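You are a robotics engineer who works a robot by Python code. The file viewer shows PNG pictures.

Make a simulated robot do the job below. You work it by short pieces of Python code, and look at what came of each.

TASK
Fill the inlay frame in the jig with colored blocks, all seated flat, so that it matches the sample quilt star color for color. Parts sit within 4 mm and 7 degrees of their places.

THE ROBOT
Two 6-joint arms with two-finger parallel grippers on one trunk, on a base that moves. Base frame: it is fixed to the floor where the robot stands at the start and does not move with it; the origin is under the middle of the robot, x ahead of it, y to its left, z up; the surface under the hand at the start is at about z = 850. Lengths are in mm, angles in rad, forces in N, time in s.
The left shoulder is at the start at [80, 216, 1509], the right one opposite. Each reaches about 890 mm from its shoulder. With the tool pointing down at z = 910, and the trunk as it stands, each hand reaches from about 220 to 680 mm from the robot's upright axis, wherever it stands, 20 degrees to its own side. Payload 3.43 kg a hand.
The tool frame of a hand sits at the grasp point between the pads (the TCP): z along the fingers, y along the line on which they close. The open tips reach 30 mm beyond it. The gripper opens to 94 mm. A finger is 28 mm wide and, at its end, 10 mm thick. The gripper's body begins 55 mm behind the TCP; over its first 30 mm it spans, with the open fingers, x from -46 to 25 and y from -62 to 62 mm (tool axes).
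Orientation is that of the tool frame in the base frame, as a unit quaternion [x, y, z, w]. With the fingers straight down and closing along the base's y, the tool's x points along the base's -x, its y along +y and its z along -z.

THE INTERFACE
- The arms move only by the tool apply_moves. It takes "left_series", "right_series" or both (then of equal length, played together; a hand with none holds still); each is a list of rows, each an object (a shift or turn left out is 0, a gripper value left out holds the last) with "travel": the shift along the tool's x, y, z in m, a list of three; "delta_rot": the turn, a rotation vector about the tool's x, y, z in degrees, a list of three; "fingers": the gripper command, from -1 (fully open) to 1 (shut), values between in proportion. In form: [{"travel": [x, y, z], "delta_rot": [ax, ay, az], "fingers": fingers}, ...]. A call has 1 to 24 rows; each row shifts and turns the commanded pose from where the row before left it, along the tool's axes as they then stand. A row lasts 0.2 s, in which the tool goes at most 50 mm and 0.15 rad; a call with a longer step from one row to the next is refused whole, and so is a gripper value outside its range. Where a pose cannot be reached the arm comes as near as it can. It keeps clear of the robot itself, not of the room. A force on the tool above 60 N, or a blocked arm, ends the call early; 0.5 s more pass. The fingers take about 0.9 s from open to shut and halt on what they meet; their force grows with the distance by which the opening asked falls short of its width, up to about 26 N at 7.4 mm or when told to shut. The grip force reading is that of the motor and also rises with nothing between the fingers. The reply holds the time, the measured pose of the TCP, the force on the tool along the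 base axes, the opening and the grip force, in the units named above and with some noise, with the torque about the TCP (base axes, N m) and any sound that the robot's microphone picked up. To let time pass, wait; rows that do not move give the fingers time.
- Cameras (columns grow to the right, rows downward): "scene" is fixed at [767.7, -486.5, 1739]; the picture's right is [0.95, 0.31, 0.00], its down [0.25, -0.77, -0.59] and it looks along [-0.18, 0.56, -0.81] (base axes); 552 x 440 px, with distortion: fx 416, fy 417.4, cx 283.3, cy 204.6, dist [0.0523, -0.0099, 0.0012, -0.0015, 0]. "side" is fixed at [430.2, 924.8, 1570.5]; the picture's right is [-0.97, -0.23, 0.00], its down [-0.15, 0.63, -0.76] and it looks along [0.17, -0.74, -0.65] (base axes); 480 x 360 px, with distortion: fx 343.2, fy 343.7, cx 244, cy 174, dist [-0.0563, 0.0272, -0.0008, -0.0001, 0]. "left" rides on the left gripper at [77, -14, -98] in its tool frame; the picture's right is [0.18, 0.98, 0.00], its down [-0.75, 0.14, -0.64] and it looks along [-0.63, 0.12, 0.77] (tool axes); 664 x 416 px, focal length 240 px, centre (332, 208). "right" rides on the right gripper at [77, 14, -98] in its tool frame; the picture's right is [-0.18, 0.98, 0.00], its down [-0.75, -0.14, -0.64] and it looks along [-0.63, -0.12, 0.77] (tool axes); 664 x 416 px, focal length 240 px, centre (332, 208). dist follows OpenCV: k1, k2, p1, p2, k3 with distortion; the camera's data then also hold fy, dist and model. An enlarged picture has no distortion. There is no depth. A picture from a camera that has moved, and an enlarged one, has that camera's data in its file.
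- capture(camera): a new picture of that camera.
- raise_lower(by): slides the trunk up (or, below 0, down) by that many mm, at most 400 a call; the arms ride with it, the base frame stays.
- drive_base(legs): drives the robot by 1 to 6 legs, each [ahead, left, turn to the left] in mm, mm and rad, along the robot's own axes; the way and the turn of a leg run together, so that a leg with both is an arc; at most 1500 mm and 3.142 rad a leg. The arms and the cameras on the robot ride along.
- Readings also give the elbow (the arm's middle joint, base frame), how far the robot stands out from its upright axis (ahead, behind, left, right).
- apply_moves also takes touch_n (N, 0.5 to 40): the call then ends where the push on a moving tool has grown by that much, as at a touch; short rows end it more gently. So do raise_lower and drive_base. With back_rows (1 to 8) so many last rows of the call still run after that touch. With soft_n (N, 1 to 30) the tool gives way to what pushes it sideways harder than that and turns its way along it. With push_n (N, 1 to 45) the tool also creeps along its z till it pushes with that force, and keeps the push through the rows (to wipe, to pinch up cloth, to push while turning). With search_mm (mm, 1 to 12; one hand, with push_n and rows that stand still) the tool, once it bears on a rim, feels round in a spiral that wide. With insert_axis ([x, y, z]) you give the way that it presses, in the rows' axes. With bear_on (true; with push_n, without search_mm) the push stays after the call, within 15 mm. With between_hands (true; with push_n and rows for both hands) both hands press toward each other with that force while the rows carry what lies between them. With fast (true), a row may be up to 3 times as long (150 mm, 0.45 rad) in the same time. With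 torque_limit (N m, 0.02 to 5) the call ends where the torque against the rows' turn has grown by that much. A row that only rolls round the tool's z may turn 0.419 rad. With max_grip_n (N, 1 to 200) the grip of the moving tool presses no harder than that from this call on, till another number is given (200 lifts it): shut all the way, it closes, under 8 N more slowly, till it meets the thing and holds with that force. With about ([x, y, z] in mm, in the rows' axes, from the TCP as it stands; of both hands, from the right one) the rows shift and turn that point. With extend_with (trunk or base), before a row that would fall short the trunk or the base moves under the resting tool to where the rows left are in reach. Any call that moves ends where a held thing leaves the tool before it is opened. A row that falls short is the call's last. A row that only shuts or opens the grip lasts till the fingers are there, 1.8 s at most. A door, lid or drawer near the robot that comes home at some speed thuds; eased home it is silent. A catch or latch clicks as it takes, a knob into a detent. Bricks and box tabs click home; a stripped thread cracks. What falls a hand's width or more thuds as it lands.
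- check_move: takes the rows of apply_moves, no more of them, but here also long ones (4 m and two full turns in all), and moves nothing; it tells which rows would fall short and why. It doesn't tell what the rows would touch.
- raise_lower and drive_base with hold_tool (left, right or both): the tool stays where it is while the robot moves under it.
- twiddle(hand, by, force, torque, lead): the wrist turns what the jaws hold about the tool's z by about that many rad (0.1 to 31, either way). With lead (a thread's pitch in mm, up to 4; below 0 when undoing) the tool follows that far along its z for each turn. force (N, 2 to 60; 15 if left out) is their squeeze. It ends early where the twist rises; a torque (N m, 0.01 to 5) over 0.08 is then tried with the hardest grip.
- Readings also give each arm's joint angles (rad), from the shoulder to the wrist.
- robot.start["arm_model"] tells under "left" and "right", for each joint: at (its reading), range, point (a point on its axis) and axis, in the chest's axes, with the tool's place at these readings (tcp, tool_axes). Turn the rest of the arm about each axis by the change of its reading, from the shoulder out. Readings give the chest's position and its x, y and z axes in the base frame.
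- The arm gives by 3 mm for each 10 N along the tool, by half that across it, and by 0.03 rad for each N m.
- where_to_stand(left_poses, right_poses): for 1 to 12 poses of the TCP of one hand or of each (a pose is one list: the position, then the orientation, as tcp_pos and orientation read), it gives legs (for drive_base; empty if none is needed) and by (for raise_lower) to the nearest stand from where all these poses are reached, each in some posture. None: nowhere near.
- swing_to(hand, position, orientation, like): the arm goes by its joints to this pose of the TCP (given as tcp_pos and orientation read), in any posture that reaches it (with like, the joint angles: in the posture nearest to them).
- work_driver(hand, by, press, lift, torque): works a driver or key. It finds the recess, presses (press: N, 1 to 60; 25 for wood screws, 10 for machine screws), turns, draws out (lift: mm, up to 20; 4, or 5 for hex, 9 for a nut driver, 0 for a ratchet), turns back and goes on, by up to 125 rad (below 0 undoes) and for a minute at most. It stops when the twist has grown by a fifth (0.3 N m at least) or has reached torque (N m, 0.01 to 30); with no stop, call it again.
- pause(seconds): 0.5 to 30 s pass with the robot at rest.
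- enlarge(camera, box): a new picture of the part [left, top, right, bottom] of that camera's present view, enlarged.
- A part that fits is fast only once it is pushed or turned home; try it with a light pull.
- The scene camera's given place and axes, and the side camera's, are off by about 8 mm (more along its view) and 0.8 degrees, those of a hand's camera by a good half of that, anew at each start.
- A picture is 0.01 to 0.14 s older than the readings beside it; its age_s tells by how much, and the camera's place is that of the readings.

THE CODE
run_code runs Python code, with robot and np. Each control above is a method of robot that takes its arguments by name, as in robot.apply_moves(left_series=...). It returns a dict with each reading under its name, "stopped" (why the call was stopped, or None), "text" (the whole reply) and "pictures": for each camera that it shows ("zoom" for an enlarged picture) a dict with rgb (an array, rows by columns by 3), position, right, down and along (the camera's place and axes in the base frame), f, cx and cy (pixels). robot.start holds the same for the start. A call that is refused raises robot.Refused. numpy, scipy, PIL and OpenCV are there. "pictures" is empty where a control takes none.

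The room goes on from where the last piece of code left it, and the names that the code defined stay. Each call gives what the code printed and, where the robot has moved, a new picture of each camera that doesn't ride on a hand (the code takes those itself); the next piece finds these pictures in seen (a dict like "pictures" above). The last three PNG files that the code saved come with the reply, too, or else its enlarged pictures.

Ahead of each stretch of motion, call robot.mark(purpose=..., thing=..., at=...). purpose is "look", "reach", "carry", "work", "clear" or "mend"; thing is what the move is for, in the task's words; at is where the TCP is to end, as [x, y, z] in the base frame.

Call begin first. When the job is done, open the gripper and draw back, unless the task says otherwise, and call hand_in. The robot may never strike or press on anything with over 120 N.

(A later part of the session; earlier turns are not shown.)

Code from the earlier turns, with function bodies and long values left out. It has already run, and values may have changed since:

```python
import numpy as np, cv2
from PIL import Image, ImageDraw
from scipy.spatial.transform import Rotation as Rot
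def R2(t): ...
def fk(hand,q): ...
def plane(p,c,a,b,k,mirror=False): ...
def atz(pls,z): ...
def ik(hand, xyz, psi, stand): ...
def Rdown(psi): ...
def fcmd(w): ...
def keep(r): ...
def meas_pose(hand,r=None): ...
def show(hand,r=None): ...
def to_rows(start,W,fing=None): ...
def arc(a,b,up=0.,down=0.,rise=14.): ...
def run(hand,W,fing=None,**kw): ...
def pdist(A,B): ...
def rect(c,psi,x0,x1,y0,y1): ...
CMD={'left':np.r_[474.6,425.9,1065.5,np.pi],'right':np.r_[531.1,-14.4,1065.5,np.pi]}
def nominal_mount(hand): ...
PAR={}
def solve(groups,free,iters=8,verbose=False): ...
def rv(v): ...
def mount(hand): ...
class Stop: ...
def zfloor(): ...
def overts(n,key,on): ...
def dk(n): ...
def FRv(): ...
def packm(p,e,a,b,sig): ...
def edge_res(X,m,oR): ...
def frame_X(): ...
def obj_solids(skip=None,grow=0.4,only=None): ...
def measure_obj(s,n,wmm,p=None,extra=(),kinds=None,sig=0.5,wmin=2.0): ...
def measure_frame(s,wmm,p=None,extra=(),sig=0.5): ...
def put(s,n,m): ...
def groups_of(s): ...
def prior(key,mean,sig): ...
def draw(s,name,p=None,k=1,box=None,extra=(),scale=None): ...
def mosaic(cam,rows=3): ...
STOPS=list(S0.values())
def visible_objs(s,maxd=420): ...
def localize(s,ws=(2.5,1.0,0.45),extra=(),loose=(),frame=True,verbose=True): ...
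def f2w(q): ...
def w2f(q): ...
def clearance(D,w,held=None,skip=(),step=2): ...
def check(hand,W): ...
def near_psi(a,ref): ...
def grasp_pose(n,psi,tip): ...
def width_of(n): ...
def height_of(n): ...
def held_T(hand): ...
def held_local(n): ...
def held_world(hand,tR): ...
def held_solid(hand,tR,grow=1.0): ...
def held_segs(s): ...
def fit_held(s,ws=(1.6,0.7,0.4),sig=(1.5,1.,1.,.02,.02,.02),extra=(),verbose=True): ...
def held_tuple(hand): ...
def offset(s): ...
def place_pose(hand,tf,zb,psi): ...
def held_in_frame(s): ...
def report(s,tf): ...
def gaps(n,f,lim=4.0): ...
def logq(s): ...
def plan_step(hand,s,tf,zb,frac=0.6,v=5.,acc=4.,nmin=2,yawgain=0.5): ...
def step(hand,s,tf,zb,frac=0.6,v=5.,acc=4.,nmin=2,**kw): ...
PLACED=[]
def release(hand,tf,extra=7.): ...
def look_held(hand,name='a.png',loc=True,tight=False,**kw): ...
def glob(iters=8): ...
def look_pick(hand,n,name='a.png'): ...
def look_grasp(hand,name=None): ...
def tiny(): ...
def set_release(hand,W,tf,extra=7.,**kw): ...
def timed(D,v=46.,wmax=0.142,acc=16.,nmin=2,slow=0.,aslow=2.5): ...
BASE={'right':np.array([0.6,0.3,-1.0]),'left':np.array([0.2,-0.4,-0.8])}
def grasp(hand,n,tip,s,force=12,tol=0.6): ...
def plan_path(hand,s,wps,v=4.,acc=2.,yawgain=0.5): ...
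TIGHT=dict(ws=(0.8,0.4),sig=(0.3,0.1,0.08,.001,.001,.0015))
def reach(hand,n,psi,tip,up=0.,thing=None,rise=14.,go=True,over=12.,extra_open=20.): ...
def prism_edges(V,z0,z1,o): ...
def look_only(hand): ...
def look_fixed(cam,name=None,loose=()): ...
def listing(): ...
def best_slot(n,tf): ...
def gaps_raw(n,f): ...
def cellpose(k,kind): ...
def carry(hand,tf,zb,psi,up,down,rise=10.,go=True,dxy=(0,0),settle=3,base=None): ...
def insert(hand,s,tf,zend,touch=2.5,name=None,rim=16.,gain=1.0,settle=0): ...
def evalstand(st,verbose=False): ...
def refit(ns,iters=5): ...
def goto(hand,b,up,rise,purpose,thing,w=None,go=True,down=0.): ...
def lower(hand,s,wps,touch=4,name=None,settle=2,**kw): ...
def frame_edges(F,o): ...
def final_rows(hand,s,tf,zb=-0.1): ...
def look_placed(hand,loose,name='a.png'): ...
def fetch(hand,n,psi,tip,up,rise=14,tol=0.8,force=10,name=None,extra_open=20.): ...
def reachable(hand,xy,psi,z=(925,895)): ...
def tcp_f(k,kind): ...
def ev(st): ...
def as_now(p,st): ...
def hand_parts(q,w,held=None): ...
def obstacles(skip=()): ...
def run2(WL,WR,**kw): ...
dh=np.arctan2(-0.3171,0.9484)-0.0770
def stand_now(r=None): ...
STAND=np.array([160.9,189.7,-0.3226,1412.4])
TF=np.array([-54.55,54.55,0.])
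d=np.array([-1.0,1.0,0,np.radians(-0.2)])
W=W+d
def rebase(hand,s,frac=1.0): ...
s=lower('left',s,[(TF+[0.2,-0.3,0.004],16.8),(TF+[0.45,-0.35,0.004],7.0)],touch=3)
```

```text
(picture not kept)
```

```python
s=lower('left',s,[(TF+[0.9,-0.5,0],4.5),(TF+[0.25,-0.1,0],0.5)],touch=4,v=3)
```

```text
path [-0.71  0.68 -7.23] 0.0 4
left t=123.7 at [445.1 145.6 893.3] psi 76.93 meas-cmd [ 0.45 -0.31 -1.54] -0.08 tilt [0.29 0.37] w 52.9 gf 12.2 F [0.7, 0.5, -0.2] chest 1410.9 stop None
n 12 med 0.26 out 0
in hand cS2 [ -0.3    0.17 -37.76] [ -0.03   0.02 -90.2 ] sd [0.05 0.04 0.06] [0.06 0.05 0.07] tips over base 7.76
n 44 med 0.73 out 0
left S72 true-cmd [-0.23 -1.26 -0.17] [ 0.19 -0.25 -0.07] sd [0.06 0.07 0.07] | read-true [ 0.68  0.95 -1.37] [ 0.15  0.57 -0.2 ] [ 0.04 -0.08  0.06]
held at [-54.37  54.23] err [ 0.18 -0.32 -0.02] base over floor 0.47 corners [0.68 0.48 0.26 0.47]
gaps {'left': 0.56, 'near': 0.43, 'yT1': 0.86, 'cT2': 1.53}
  radial,tang,z [ 0.94 -0.87 -0.17] q [ -688.  -241.  2080.    -5. -1840.  -789.] dq mrad [-0.1  5.4 -8.  -5.   1.6 -2. ]
at 124 s; pictures: scene, side, z.png
```

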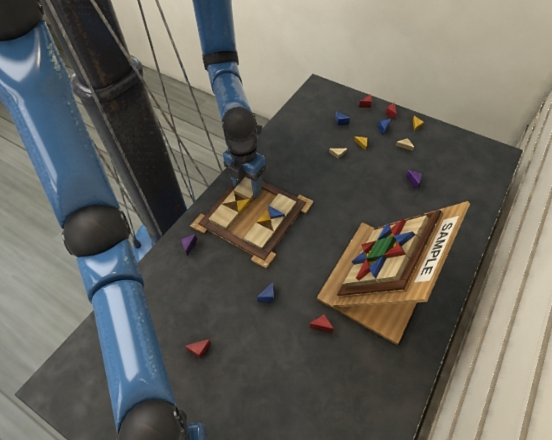

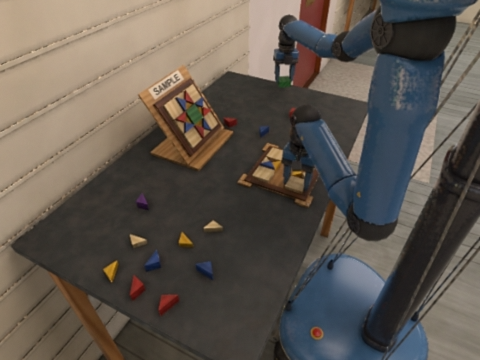

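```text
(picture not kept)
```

```python
assert set_release('left',final_rows('left',s,TF),TF)
s=look_placed('left',['cS2'],name='c.png')
s=fetch('left','cT3',197.3,7.8,up=15,rise=22,tol=1.0)
look_fixed('scene'); refit(PLACED); listing()
```

```text
path [-0.11  0.35 -0.2 ] 0.0 1
left t=124.5 at [444.7 146.  893.1] psi 77.18 meas-cmd [ 0.15 -0.26 -1.16] 0.17 tilt [ 0.16 -0.02] w 52.9 gf 12.4 F [1.8, -0.8, 3.4] chest 1411.0 stop None
left t=126.3 at [444.5 146.1 895.2] psi 77.18 meas-cmd [-0.05 -0.16  0.94] 0.17 tilt [-0.16  0.02] w 59.9 gf 0.1 F [0.2, 0.6, -0.5] chest 1410.9 stop None
n 56 med 0.63 out 0
left S73 true-cmd [ 0.3  -0.8   0.32] [0.05 0.04 0.12] sd [0.05 0.07 0.06] | read-true [-0.34  0.64  0.62] [-1.04  0.65  0.23] [ 0.01 -0.04  0.15]
  radial,tang,z [ 0.84 -0.17  0.32] q [ -682.  -243.  2080.     0. -1840.  -789.] dq mrad [ 5.6  4.7 -7.2  0.  -0.5 -1.6]
cS2 at [-54.29  54.26] 0.28 {'left': 0.41, 'near': 0.38, 'yT1': 0.82, 'cT2': 1.42} edges 6 0.44
rows 19 psi [ 77.01 197.23] clear (7.3, 'tip', 'cS2', 0) (7.3, 'tip', 'cS2', 0) at grasp (42.1, 'fing', 'yT2', 0) ztop 926.0 | every row is in reach
left t=130.4 at [643.7 354.2 908.6] psi -162.86 meas-cmd [-0.54  1.17 -0.72] -0.09 tilt [ 0.15 -0.21] w 45.9 gf 0.1 F [-0.5, -1.0, -0.8] chest 1410.9 stop None
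n 36 med 0.68 out 2
left S74 true-cmd [-1.1   0.47  0.07] [-0.12 -0.07 -0.01] sd [0.13 0.15 0.15] | read-true [ 0.56  0.7  -0.79] [ 0.47 -0.86 -0.19] [ 0.01 -0.07  0.04]
  radial,tang,z [-1.12  0.42  0.07] q [  279.   -24.  1918.     2. -1890.   344.] dq mrad [ 3.2  2.8 -5.4  2.   6.5 -3.5]
cT3 moved by [-0.06  0.15] 0.21 edges 6 med 0.74
n 28 med 0.8 out 1
left S75 true-cmd [-1.22 -0.29 -0.61] [-0.08  0.03  0.36] sd [0.14 0.21 0.16] | read-true [1.59 0.08 0.13] [ 1.37  0.41 -1.59] [-0.05 -0.08 -0.09]
  radial,tang,z [-1.21 -0.35 -0.61] q [  278.   -35.  1861.     2. -1824.   354.] dq mrad [ 3.4  0.8 -6.2  2.   7.4  1.7]
cT3 moved by [ 0.28 -0.28] 0.11 edges 6 med 0.8
grasp error [-0.82  0.09 -0.15] 0.24
left t=133.2 at [644.6 352.  887.1] psi -162.28 meas-cmd [-0.03 -0.61 -1.48] 0.28 tilt [0.34 0.05] w 25.6 gf 8.9 F [-0.7, -0.7, -0.2] chest 1410.9 stop None
n 16 med 1.29 out 1
left S76 true-cmd [-0.91 -1.75 -0.29] [ 0.12 -0.26  0.32] sd [0.15 0.24 0.21] | read-true [ 0.88  1.14 -1.19] [-0.27  0.07 -0.26] [ 0.01 -0.03 -0.01]
  radial,tang,z [-0.82 -1.79 -0.29] q [  272.   -35.  1861.    -2. -1819.   358.] dq mrad [-2.6  0.8 -6.2 -2.  12.4  5.7]
n 8 med 0.2 out 0
in hand cT3 [ -1.08 -12.78 -37.94] [-0.01 -0.24 89.74] sd [0.1  0.06 0.14] [0.15 0.15 0.15] tips over base 7.94
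cS3 [-54.36 -53.48] 0.28 {'near': 0.31, 'right': 1.19, 'yT1': 1.96, 'cT2': 1.02}
cS4 [ 54.42 -54.46] -0.09 {'far': 0.33, 'right': 0.29, 'cT1': 2.1, 'yT4': 1.11}
cS1 [54.57 54.29] -0.16 {'far': 0.15, 'left': 0.44, 'cT1': 1.36, 'bT3': 0.47, 'yT4': 2.4}
cT1 [81.    0.23] 0.44 {'far': 0.2, 'cS1': 1.36, 'bT3': 0.8, 'yT4': 0.9, 'cS4': 2.1}
yT4 [28.43 -0.67] -0.17 {'cT1': 0.9, 'cS1': 2.4, 'bT3': 1.09, 'cS4': 1.11}
bT3 [54.34 27.13] -0.36 {'far': 1.03, 'cT1': 0.8, 'cS1': 0.47, 'yT4': 1.09}
cT2 [-80.97   0.05] 0.22 {'near': 0.33, 'yT1': 1.96, 'cS2': 1.4, 'cS3': 1.02}
yT1 [-27.01   1.11] 0.16 {'cT2': 1.96, 'cS2': 0.88, 'cS3': 1.96}
cS2 [-54.43  54.24] 0.33 {'left': 0.41, 'near': 0.22, 'yT1': 0.88, 'cT2': 1.4}
at 133 s; pictures: scene, side, c.png, b.png
```

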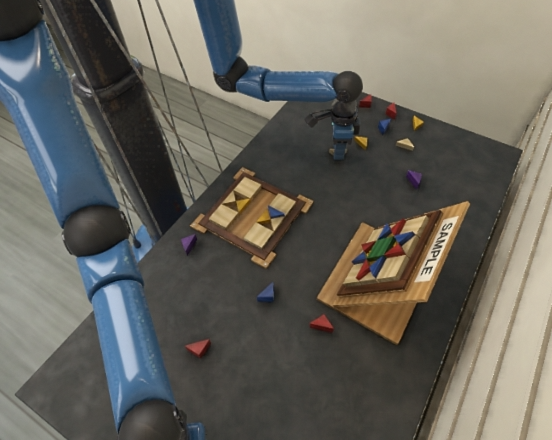

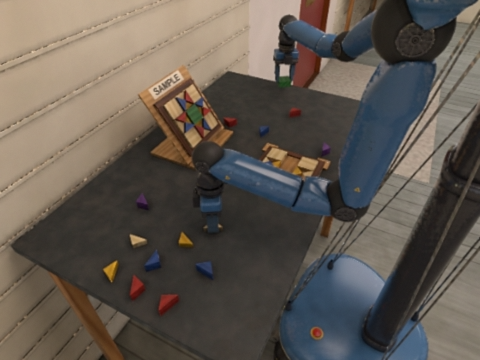

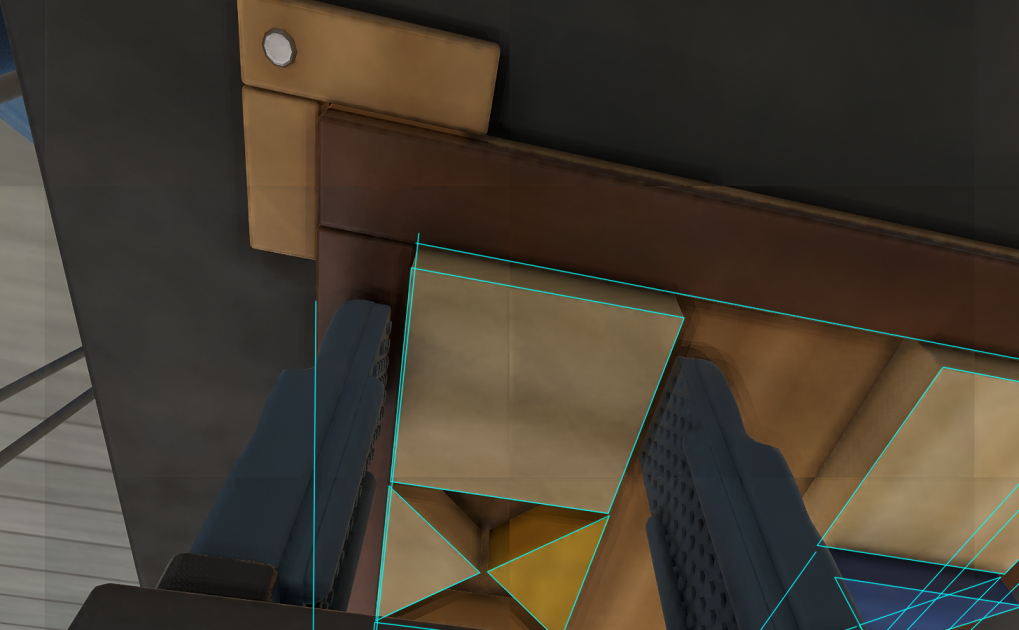

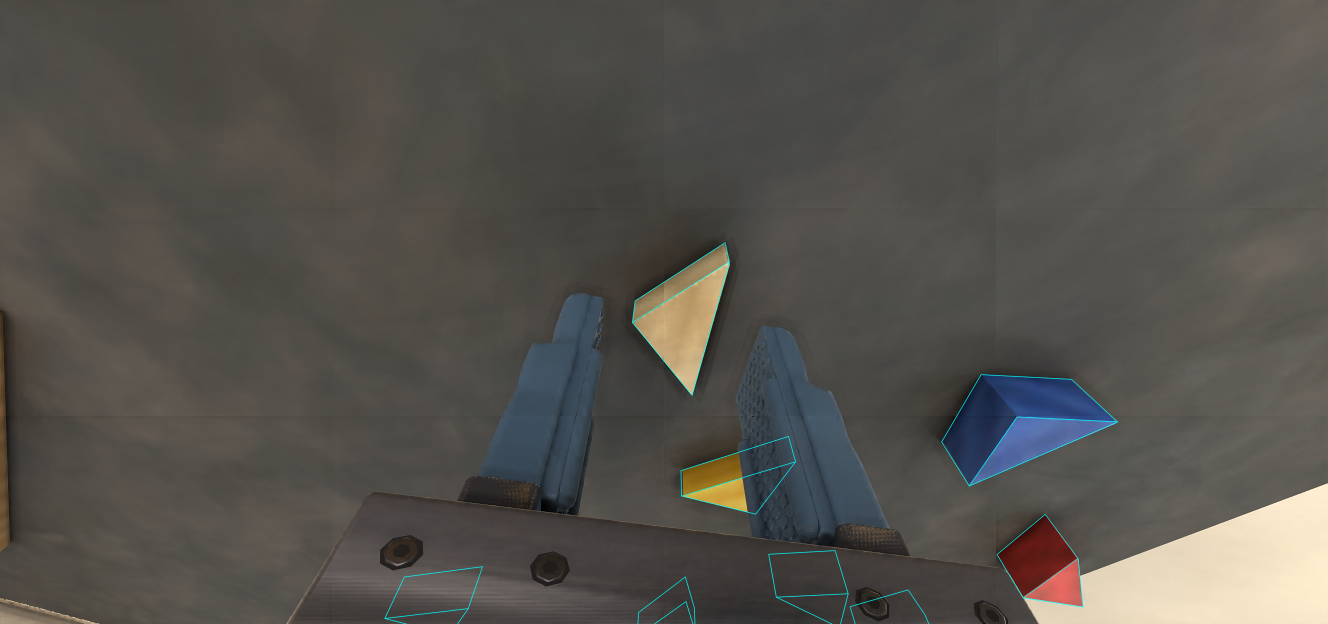

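```python
BASE['left']=np.array([-0.3,-0.8,-0.2])
TF=np.array([0.07,81.15,-np.pi/2])
W=carry('left',TF,19,np.radians(166.8),up=18,down=9,rise=12,dxy=(0,-1.0))
s=look_held('left',**TIGHT); e=report(s,TF)
```

```text
rows 12 psi [197.43 167.01] clear arc (12.7, 'held', 'cS2', 199) end (3.7, 'held', 'cS2', 19) ztop 930.0 | every row is in reach
left t=136.3 at [499.5 144.3 912.1] psi 167.14 meas-cmd [-0.15 -1.57 -1.47] 0.13 tilt [0.27 0.32] w 25.6 gf 8.8 F [0.7, -0.4, -0.3] chest 1410.9 stop None
n 10 med 0.44 out 2
in hand cT3 [ -1.09 -12.84 -37.92] [-0.   -0.24 89.73] sd [0.06 0.04 0.08] [0.06 0.06 0.07] tips over base 7.92
n 100 med 0.77 out 2
left S77 true-cmd [ 0.34 -1.18 -1.11] [ 0.25 -0.26  0.06] sd [0.02 0.02 0.04] | read-true [-0.49 -0.39 -0.36] [ 0.12 -0.59  0.59] [0.04 0.13 0.06]
held at [ 0.91 80.18] err [ 0.84 -0.97  0.06] base over floor 18.18 corners [18.05 18.16 18.2 ]
gaps {'left': 1.19, 'cS1': 1.1, 'cS2': 2.85}
  radial,tang,z [ 1.11 -0.52 -1.11] q [ -531.  -140.  2046.    -5. -1908.   625.] dq mrad [ -0.9   3.7 -10.1  -5.    4.4  -1. ]
at 136 s; pictures: scene, side, a.png
```

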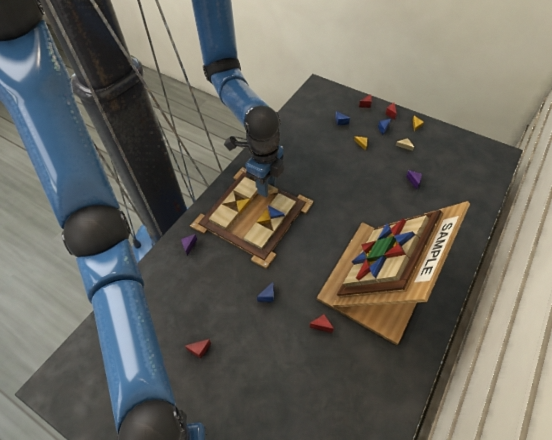

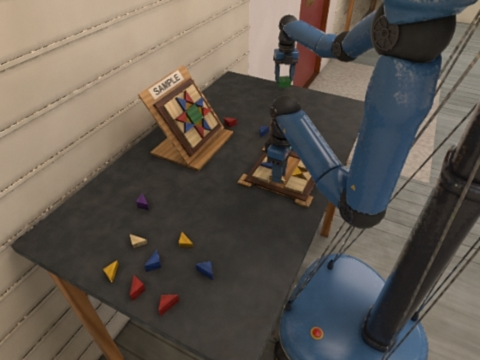

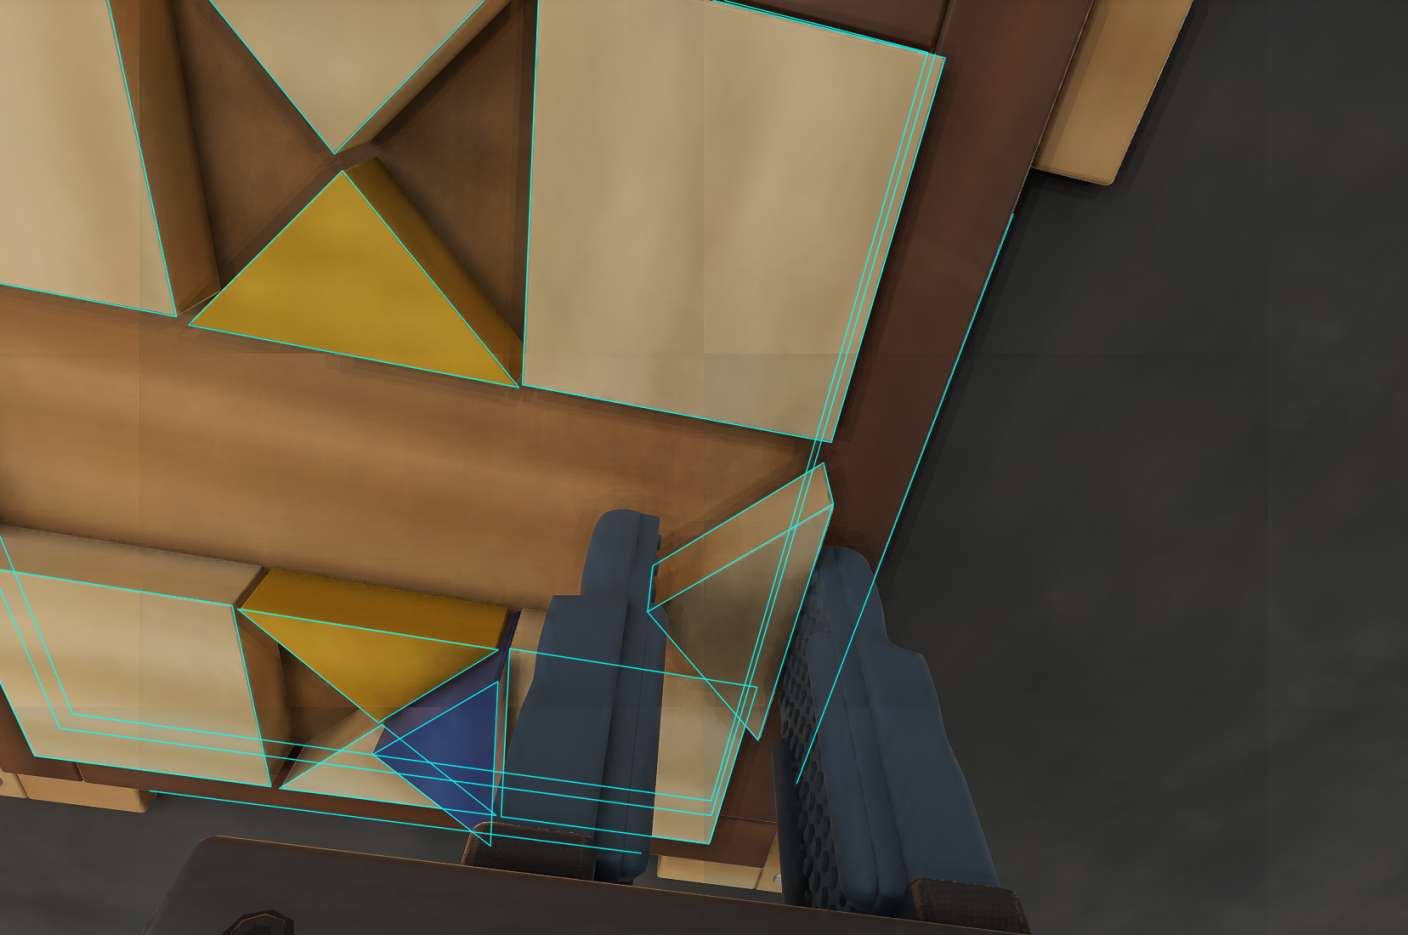

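```python
STOPS.append(s)
s=lower('left',s,[(TF+[0.3,-0.9,0],15.5),(TF+[0.15,-0.85,0],4.5),(TF+[0.1,-0.2,0],0.5)])
```

```text
path [ -0.54   0.92 -17.68] 0.0 7
left t=138.3 at [500.  145.9 895.1] psi 167.14 meas-cmd [ 0.89 -0.88 -0.79] 0.13 tilt [0.27 0.32] w 25.6 gf 8.7 F [0.5, -0.3, -0.1] chest 1410.9 stop None
n 8 med 0.95 out 0
in hand cT3 [ -1.05 -12.87 -37.89] [ 0.01 -0.24 89.7 ] sd [0.07 0.05 0.08] [0.06 0.06 0.08] tips over base 7.89
n 94 med 0.94 out 5
left S78 true-cmd [ 0.17 -1.28 -1.22] [ 0.25 -0.25  0.06] sd [0.02 0.02 0.03] | read-true [0.72 0.4  0.43] [-0.01 -0.08 -0.12] [-0.01  0.14 -0.08]
held at [-0.01 80.85] err [-0.08 -0.3   0.02] base over floor 0.42 corners [0.28 0.39 0.44]
gaps {'left': 0.54, 'cS1': 2.02, 'cS2': 1.93}
  radial,tang,z [ 1.07 -0.71 -1.22] q [ -531.  -152.  2000.    -5. -1850.   625.] dq mrad [ -1.6   4.4 -11.7  -5.    5.3  -0.3]
at 138 s; pictures: scene, side, z.png
```

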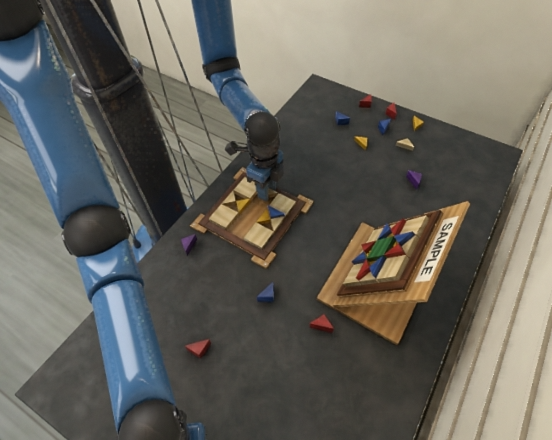

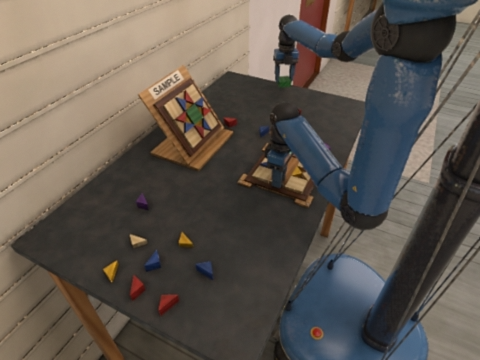

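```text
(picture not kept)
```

```python
assert set_release('left',final_rows('left',s,TF,zb=0.05),TF)
s=look_placed('left',['cT3'],name='c.png')
s=fetch('left','cT4',173.4,7.8,up=15,rise=26,tol=1.0)
TF=np.array([0.03,-81.15,np.pi/2])
W=carry('left',TF,19,np.radians(166.8),up=22,down=12,rise=16,dxy=(0,1.0),base=np.array([0.2,-1.2,-1.1]))
s=look_held('left',**TIGHT); e=report(s,TF); STOPS.append(s)
```

```text
path [ 0.15  0.27 -0.2 ] 0.0 1
left t=138.8 at [499.2 145.7 893.7] psi 167.03 meas-cmd [-0.06 -1.36 -1.82] 0.02 tilt [0.25 0.2 ] w 25.6 gf 8.4 F [0.1, -1.8, -0.1] chest 1410.9 stop None
left t=140.3 at [498.9 146.  893.6] psi 167.14 meas-cmd [-0.36 -1.06 -1.92] 0.13 tilt [0.25 0.2 ] w 32.7 gf 0.0 F [-0.7, 0.7, -0.5] chest 1410.9 stop None
n 100 med 0.97 out 3
left S79 true-cmd [ 0.19 -1.26 -0.99] [ 0.2  -0.21  0.07] sd [0.02 0.02 0.03] | read-true [-0.54  0.2  -0.93] [ 0.05 -0.21  0.83] [-0.06  0.08  0.01]
  radial,tang,z [ 1.07 -0.69 -0.99] q [ -527.  -152.  2000.    -3. -1848.   621.] dq mrad [  1.4   4.9 -11.   -3.    6.1  -3.3]
cT3 at [-0.04 80.87] 0.05 {'left': 0.5, 'cS1': 2.05, 'cS2': 1.91} edges 5 0.61
rows 14 psi [167.01 173.45] clear (8.5, 'tip', 'cT3', 0) (8.5, 'tip', 'cT3', 0) at grasp (26.9, 'fing', 'yT3', 0) ztop 930.0 | every row is in reach
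left t=143.6 at [821.1 454.1 909.6] psi 173.46 meas-cmd [-2.06 -0.54  1.08] 0.01 tilt [0.14 0.45] w 45.8 gf 0.1 F [0.4, -0.2, 0.2] chest 1410.9 stop None
n 50 med 1.07 out 4
left S80 true-cmd [-2.66  0.47  1.12] [ 0.36 -0.3   0.13] sd [0.04 0.04 0.03] | read-true [ 0.6  -1.01 -0.04] [ 0.54 -0.27 -0.74] [ 0.08  0.03 -0.08]
  radial,tang,z [-2.55  0.9   1.12] q [  485.   496.  1203.    -5. -1695.  -278.] dq mrad [-1.4 -2.7  5.1 -5.   1.6  0.1]
cT4 moved by [-0.11  0.05] -0.18 edges 5 med 0.72
n 46 med 0.98 out 4
left S81 true-cmd [-1.66 -0.1   1.66] [ 0.41 -0.34  0.25] sd [0.03 0.04 0.03] | read-true [1.78 0.25 0.09] [-0.11  0.05  0.16] [-0.05  0.09  0.05]
  radial,tang,z [-1.65  0.17  1.66] q [  483.   504.  1126.    -5. -1625.  -274.] dq mrad [-2.   0.2  1.8 -5.   3.   5.8]
cT4 moved by [-0.17 -0.07] -0.13 edges 5 med 0.93
grasp error [-0.03  0.14  1.2 ] 0.38
left t=146.3 at [824.  454.6 888.8] psi 173.58 meas-cmd [-0.31  0.68  2.34] 0.30 tilt [0.24 0.1 ] w 25.8 gf 9.3 F [-0.6, -0.4, -0.4] chest 1410.9 stop None
n 38 med 1.17 out 5
left S82 true-cmd [-2.66  0.    1.3 ] [ 0.03 -0.42  0.28] sd [0.03 0.04 0.03] | read-true [2.35 0.68 1.04] [ 0.14  0.84 -0.09] [0.06 0.01 0.03]
  radial,tang,z [-2.63  0.43  1.3 ] q [  485.   501.  1127.     0. -1621.  -276.] dq mrad [ 0.3 -3.1  7.   0.   3.1  3.5]
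n 8 med 1.45 out 0
in hand cT4 [ -0.79  12.92 -37.3 ] [  0.09  -0.28 -89.96] sd [0.11 0.06 0.14] [0.16 0.16 0.17] tips over base 7.3
rows 19 psi [173.27 166.71] clear arc (14.2, 'held', 'bT3', 156) end (4.6, 'held', 'cS4', 19) ztop 936.0 | every row is in reach
left t=150.8 at [469.3  14.5 912.3] psi 167.03 meas-cmd [ 0.81 -0.71 -1.54] 0.32 tilt [0.38 0.3 ] w 25.7 gf 9.3 F [-0.1, 0.2, -0.3] chest 1410.9 stop None
n 8 med 1.76 out 0
in hand cT4 [ -0.94  12.93 -37.26] [  0.09  -0.27 -89.95] sd [0.08 0.05 0.08] [0.06 0.06 0.08] tips over base 7.26
n 92 med 0.92 out 1
left S83 true-cmd [ 0.33 -1.56 -2.7 ] [ 0.28 -0.44  0.23] sd [0.03 0.02 0.03] | read-true [0.48 0.86 1.16] [-0.31 -0.15  0.86] [0.01 0.06 0.05]
held at [  0.68 -80.24] err [0.65 0.91 0.24] base over floor 17.37 corners [17.49 17.33 17.41]
gaps {'right': 1.05, 'cS3': 2.27, 'cS4': 1.07}
  radial,tang,z [ 1.56 -0.35 -2.7 ] q [ -813.   113.  1761.    -9. -1876.   906.] dq mrad [  1.7   2.8 -17.   -9.   12.2   0.7]
at 151 s; pictures: scene, side, c.png, b.png, a.png
```

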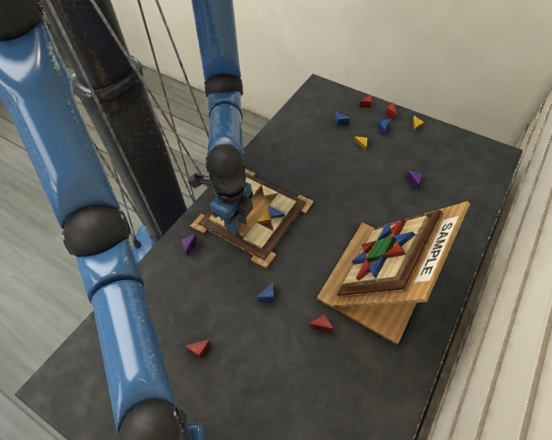

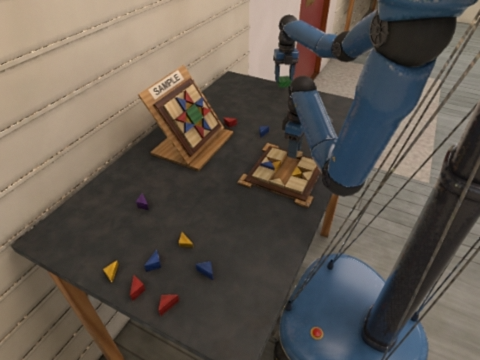

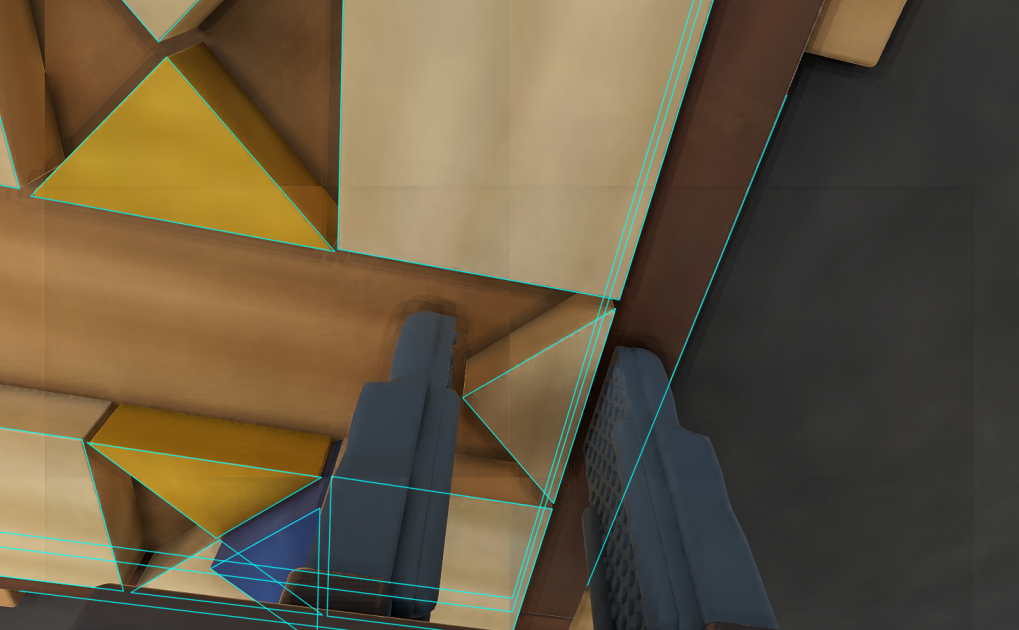

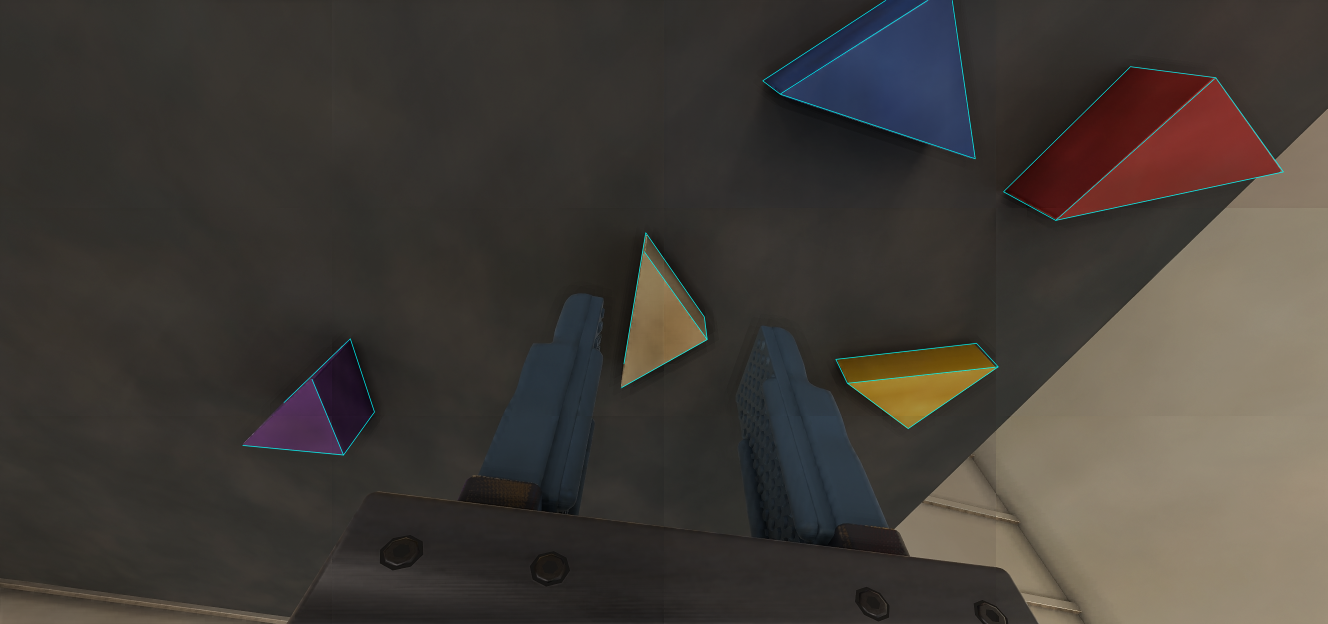

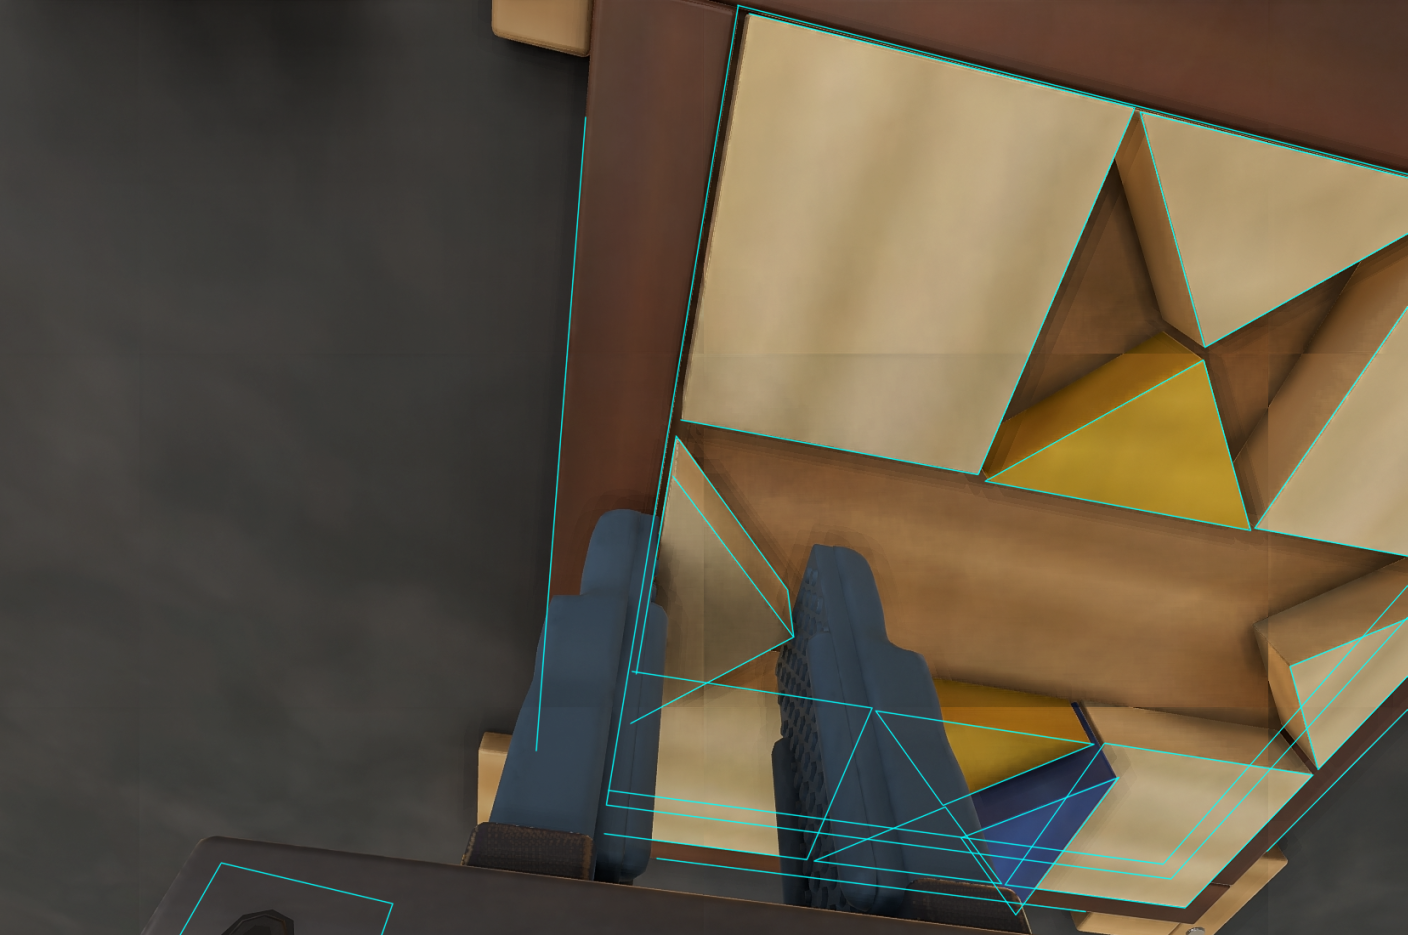

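```python
s=lower('left',s,[(TF+[0.4,0.95,0],15.8),(TF+[0.1,0.9,0],4.5),(TF+[0.05,0.2,0],0.5)])
```

```text
path [ -0.74  -0.55 -16.87] 0.0 7
left t=152.8 at [469.9  14.2 894.9] psi 167.03 meas-cmd [ 2.15 -0.46 -2.07] 0.32 tilt [0.38 0.3 ] w 25.7 gf 9.1 F [1.1, 1.0, -0.6] chest 1410.9 stop None
n 8 med 1.63 out 0
in hand cT4 [ -0.94  12.96 -37.22] [  0.09  -0.27 -89.96] sd [0.08 0.04 0.08] [0.06 0.06 0.08] tips over base 7.22
n 90 med 1.04 out 2
left S84 true-cmd [ 0.71 -0.66 -1.23] [ 0.28 -0.44  0.23] sd [0.03 0.02 0.03] | read-true [ 1.45  0.2  -0.84] [-0.41  0.18 -0.42] [-0.01  0.05  0.06]
held at [  0.23 -80.01] err [0.2  1.14 0.23] base over floor 2.0 corners [2.13 1.96 2.05]
gaps {'right': 1.28, 'cS3': 1.83, 'cS4': 1.51}
  radial,tang,z [ 0.89  0.37 -1.23] q [ -815.   106.  1723.    -9. -1829.   908.] dq mrad [  2.    3.4 -10.8  -9.    7.5   0.3]
at 153 s; pictures: scene, side, z.png
```

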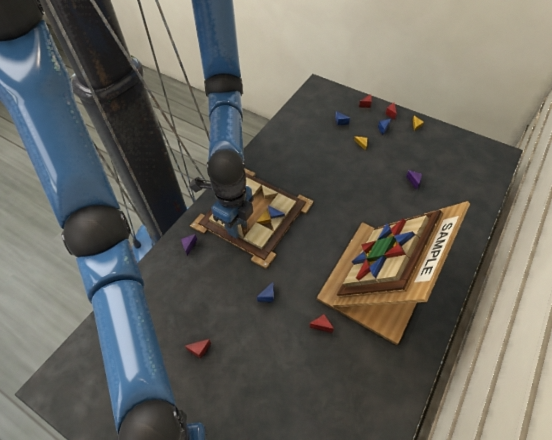

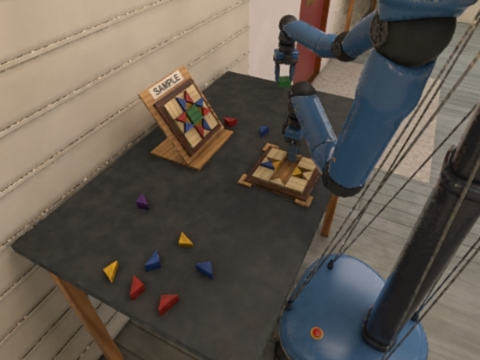

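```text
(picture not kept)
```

```python
s=lower('left',s,[(TF+[0.0,0.25,0],0.6)],touch=None,v=2)
```

```text
path [-0.4  -0.82 -1.4 ] 0.0 2
left t=153.7 at [468.7  13.5 893.3] psi 167.03 meas-cmd [ 1.36 -0.34 -2.27] 0.32 tilt [0.39 0.42] w 25.7 gf 8.6 F [0.5, -0.2, -0.2] chest 1410.9 stop None
n 8 med 1.97 out 0
in hand cT4 [ -0.92  13.01 -37.19] [  0.09  -0.26 -89.95] sd [0.08 0.05 0.08] [0.06 0.06 0.08] tips over base 7.19
n 86 med 0.9 out 0
left S85 true-cmd [ 0.49 -0.55 -2.24] [ 0.29 -0.42  0.23] sd [0.03 0.02 0.03] | read-true [ 0.86  0.21 -0.02] [ 0.18 -0.02 -0.43] [0.03 0.04 0.06]
held at [ -0.23 -80.89] err [-0.26  0.26  0.24] base over floor -0.38 corners [-0.25 -0.42 -0.35]
gaps {'right': 0.4, 'cS3': 1.71, 'cS4': 1.98}
  radial,tang,z [ 0.71  0.22 -2.24] q [ -817.   106.  1716.    -9. -1822.   909.] dq mrad [  1.8   2.4 -12.2  -9.    9.8  -0.5]
at 154 s; pictures: scene, side, z.png
```

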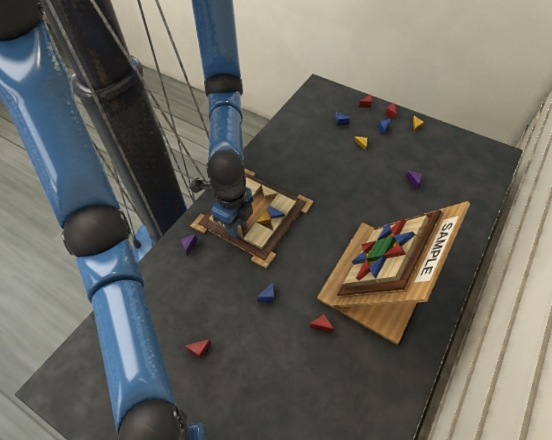

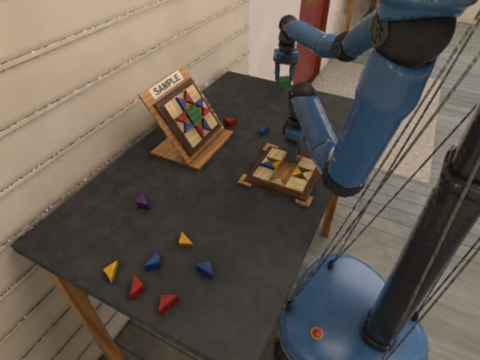

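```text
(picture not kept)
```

```python
TILT={'left':None,'right':None}
def run(hand,W,fing=None,**kw):
    W=np.array(W,float); r=None
    for i in range(0,len(W),24):
        rows=to_rows(CMD[hand],W[i:i+24],None if fing is None else fing[i:i+24])
        if TILT[hand] is not None and len(rows)>6:
            w=Rdown(W[i][3]).T@np.r_[TILT[hand],0]; rows[1]['delta_rot'][0]+=float(w[0]); rows[1]['delta_rot'][1]+=float(w[1]); TILT[hand]=None
        r=keep(robot.apply_moves(**{hand+'_series':rows},**kw)); CMD[hand]=W[i:i+24][-1].copy()
        if r['stopped']: break
    return r
release('left',TF)
s=look_placed('left',['cT4'],name='c.png')
CMD['left']+=np.array([0.5,-0.9,-2.0,np.radians(0.12)]); BASE['left']=np.zeros(3); TILT['left']=np.array([-0.22,0.28])
s=fetch('left','yT2',143.5,10.7,up=15,rise=32,tol=0.6)
look_fixed('scene'); refit(PLACED); listing()
```

```text
left t=154.8 at [468.3  13.  893.5] psi 167.03 meas-cmd [ 0.96 -0.84 -2.07] 0.32 tilt [0.39 0.42] w 34.6 gf 0.0 F [-0.3, -1.2, -0.4] chest 1410.9 stop None
n 100 med 0.91 out 1
left S86 true-cmd [ 0.52 -0.91 -1.5 ] [ 0.32 -0.4   0.26] sd [0.03 0.02 0.03] | read-true [ 0.44  0.07 -0.57] [ 0.14  0.03 -0.54] [-0.07  0.15  0.04]
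  radial,tang,z [ 1.04  0.1  -1.5 ] q [ -817.   108.  1716.    -9. -1826.   911.] dq mrad [  1.8   4.4 -12.2  -9.    5.8   1.5]
cT4 at [ -1.14 -81.02] -0.01 {'right': 0.37, 'cS3': 1.09, 'cS4': 2.89} edges 5 0.69
rows 15 psi [166.83 143.27] clear (9.3, 'tip', 'cT4', 6) (6.5, 'tip', 'cT4', 0) at grasp (28.9, 'fing', 'bT2', 0) ztop 933.0 | every row is in reach
left t=158.2 at [702.1 422.8 908.1] psi 143.53 meas-cmd [-1.3  -0.16 -0.22] 0.25 tilt [0.04 0.11] w 45.2 gf 0.2 F [0.5, -0.8, -0.4] chest 1410.9 stop None
n 50 med 0.87 out 3
left S87 true-cmd [-0.59 -0.12  0.64] [0.19 0.02 0.33] sd [0.05 0.06 0.11] | read-true [-0.71 -0.04 -0.86] [-1.43  1.35 -0.81] [-0.02  0.02 -0.07]
  radial,tang,z [-0.6  -0.04  0.64] q [  457.   147.  1716.    -2. -1861.  -773.] dq mrad [-0.3  5.9 -5.5 -2.   1.6  2.7]
yT2 moved by [-0.04 -0.14] 0.32 edges 5 med 0.71
n 46 med 0.84 out 3
left S88 true-cmd [-1.29 -0.12 -0.15] [ 0.13 -0.03 -0.02] sd [0.04 0.06 0.1 ] | read-true [-0.11 -0.5   1.46] [-0.33  0.14  0.54] [-0.03 -0.09  0.01]
  radial,tang,z [-1.29  0.05 -0.15] q [  457.   138.  1669.    -2. -1805.  -771.] dq mrad [-0.1  3.6 -5.3 -2.   3.7 -1. ]
yT2 moved by [0.07 0.04] -0.06 edges 5 med 0.85
grasp error [-1.08 -0.09 -0.47] 0.04
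left t=161.4 at [702.3 422.3 892.1] psi 143.53 meas-cmd [-1.3  -0.62  1.4 ] -0.06 tilt [ 0.11 -0.4 ] w 25.9 gf 9.4 F [0.2, 0.3, -0.8] chest 1410.9 stop None
n 36 med 0.9 out 2
left S89 true-cmd [-1.17 -0.18  0.12] [-0.33 -0.09 -0.01] sd [0.04 0.06 0.11] | read-true [-0.13 -0.44  1.28] [ 0.47 -0.8  -0.05] [ 0.   -0.06 -0.04]
  radial,tang,z [-1.18 -0.02  0.12] q [  461.   136.  1669.     5. -1805.  -773.] dq mrad [ 3.9  1.6 -5.3  5.   3.7 -3. ]
n 8 med 0.98 out 0
in hand yT2 [ -1.13  13.06 -40.38] [  0.04  -0.2  -89.47] sd [0.11 0.06 0.14] [0.16 0.15 0.16] tips over base 10.38
cS3 [-54.36 -53.36] 0.26 {'near': 0.31, 'right': 1.32, 'yT1': 1.81, 'cT2': 0.89, 'cT4': 1.15}
cS4 [ 54.45 -54.41] -0.07 {'far': 0.32, 'right': 0.36, 'cT1': 2.1, 'yT4': 1.05}
cS1 [54.51 54.38] -0.1 {'far': 0.24, 'left': 0.37, 'cT1': 1.41, 'cT3': 1.97, 'bT3': 0.64, 'yT4': 2.49}
cT1 [80.98  0.29] 0.46 {'far': 0.21, 'cS1': 1.41, 'bT3': 0.75, 'yT4': 1.02, 'cS4': 2.1}
yT4 [28.35 -0.7 ] -0.24 {'cT1': 1.02, 'cS1': 2.49, 'bT3': 1.19, 'cS4': 1.05}
bT3 [54.33 27.08] -0.23 {'far': 1.03, 'cT1': 0.75, 'cS1': 0.64, 'yT4': 1.19}
cT2 [-80.94   0.04] 0.23 {'near': 0.36, 'yT1': 2.02, 'cS2': 1.38, 'cS3': 0.89}
yT1 [-27.03   1.13] -0.07 {'cT2': 2.02, 'cS2': 0.91, 'cS3': 1.81}
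cS2 [-54.42  54.23] 0.37 {'left': 0.4, 'near': 0.21, 'yT1': 0.91, 'cT2': 1.38, 'cT3': 1.91}
cT3 [-0.05 80.85] 0.09 {'left': 0.5, 'cS1': 1.97, 'cS2': 1.91}
cT4 [ -1.13 -80.98] 0.0 {'right': 0.42, 'cS3': 1.15}
at 161 s; pictures: scene, side, c.png, b.png
```

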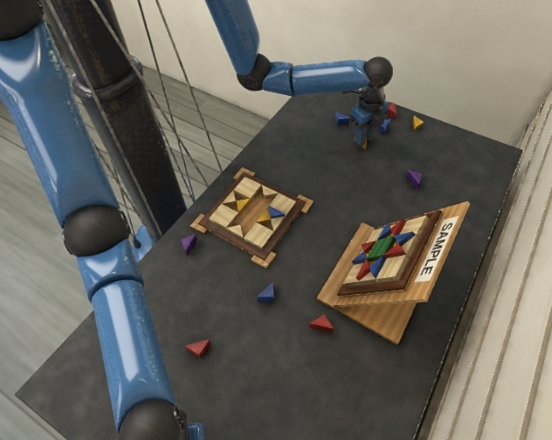

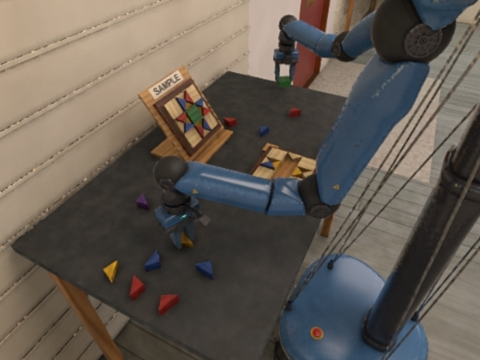

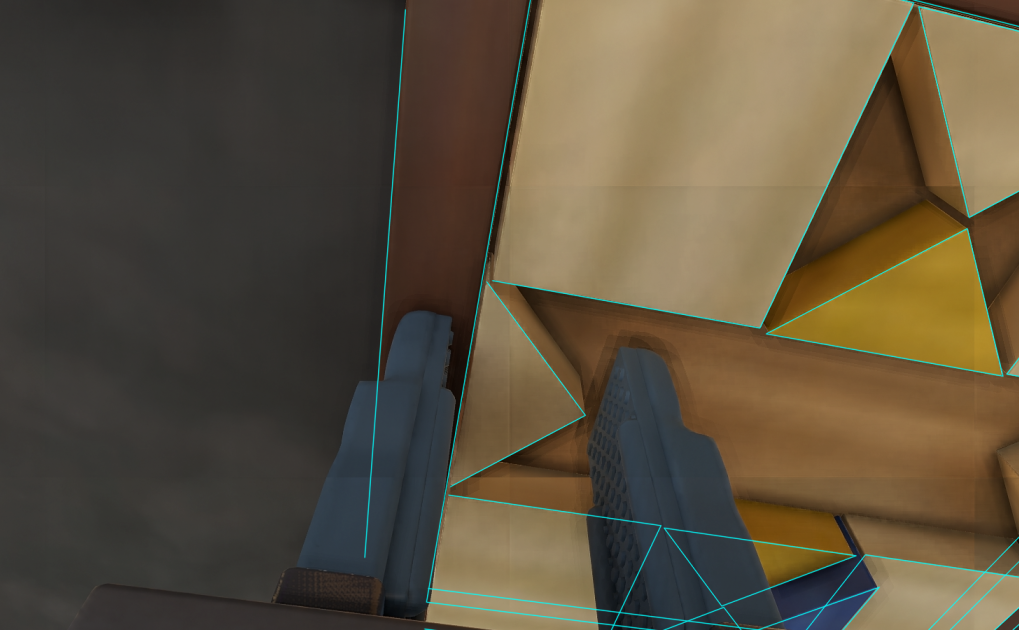

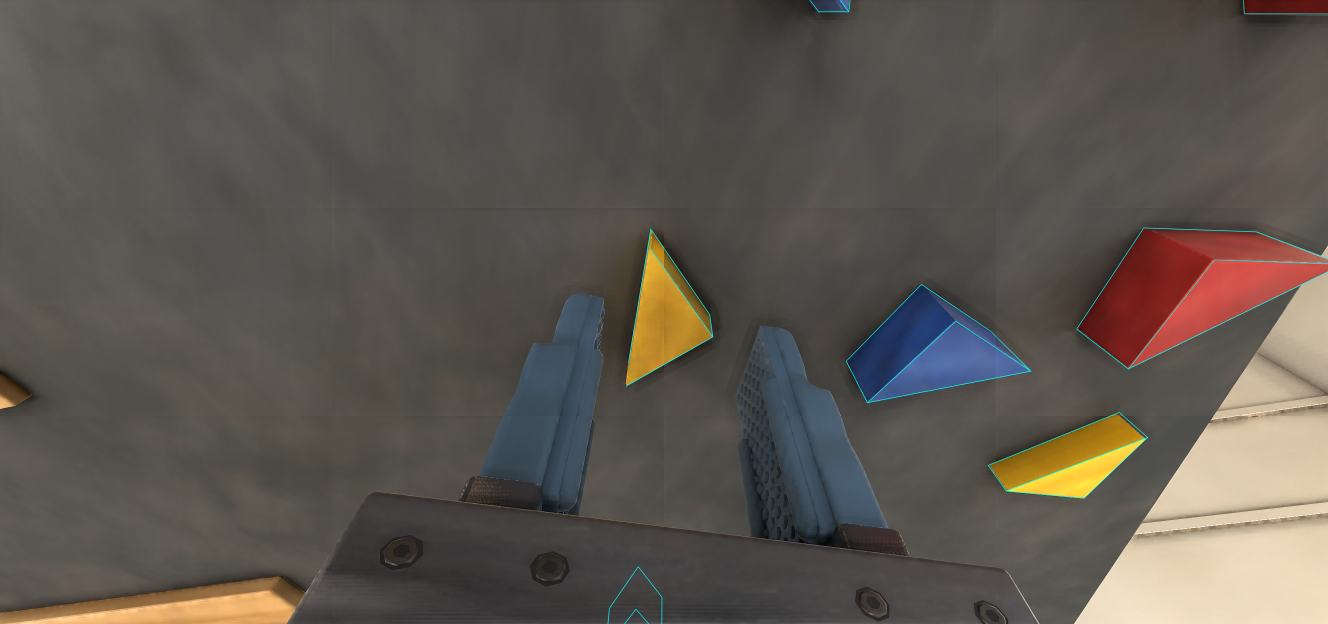

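```python
def crop_pair(s,box,k=3,extra=()):
    a=draw(s,None,k=k,box=box,extra=extra); b=cv2.resize(s.p['rgb'][box[1]:box[3],box[0]:box[2]],None,fx=k,fy=k,interpolation=cv2.INTER_CUBIC)
    g=lambda x: np.clip(x.astype(float)*1.4,0,255).astype(np.uint8)
    return np.hstack([g(b),g(a)])
x=[q for q in STOPS if q.id=='S86'][0]; Image.fromarray(crop_pair(x,[1200,540,1470,900])).save('a.png')
x=[q for q in STOPS if q.id=='S83'][0]
Image.fromarray(crop_pair(s,[1200,460,1470,900],extra=held_segs(s))).save('b.png')
print(edge_res(held_local('yT2')[2]@held_T('left')[1].T+held_T('left')[0],s.held[1],mount('left')),s.held[1][:,:3])
```

```text
[ 0.37 -0.84  0.18 -2.22 -0.98 -1.85 -0.95 -1.05] [[0.   1.   0.19]
 [0.   1.   0.83]
 [3.   4.   0.19]
 [3.   4.   0.83]
 [4.   5.   0.08]
 [4.   5.   0.23]
 [2.   0.   0.26]
 [2.   0.   0.84]]
at 161 s; pictures: a.png, b.png
```

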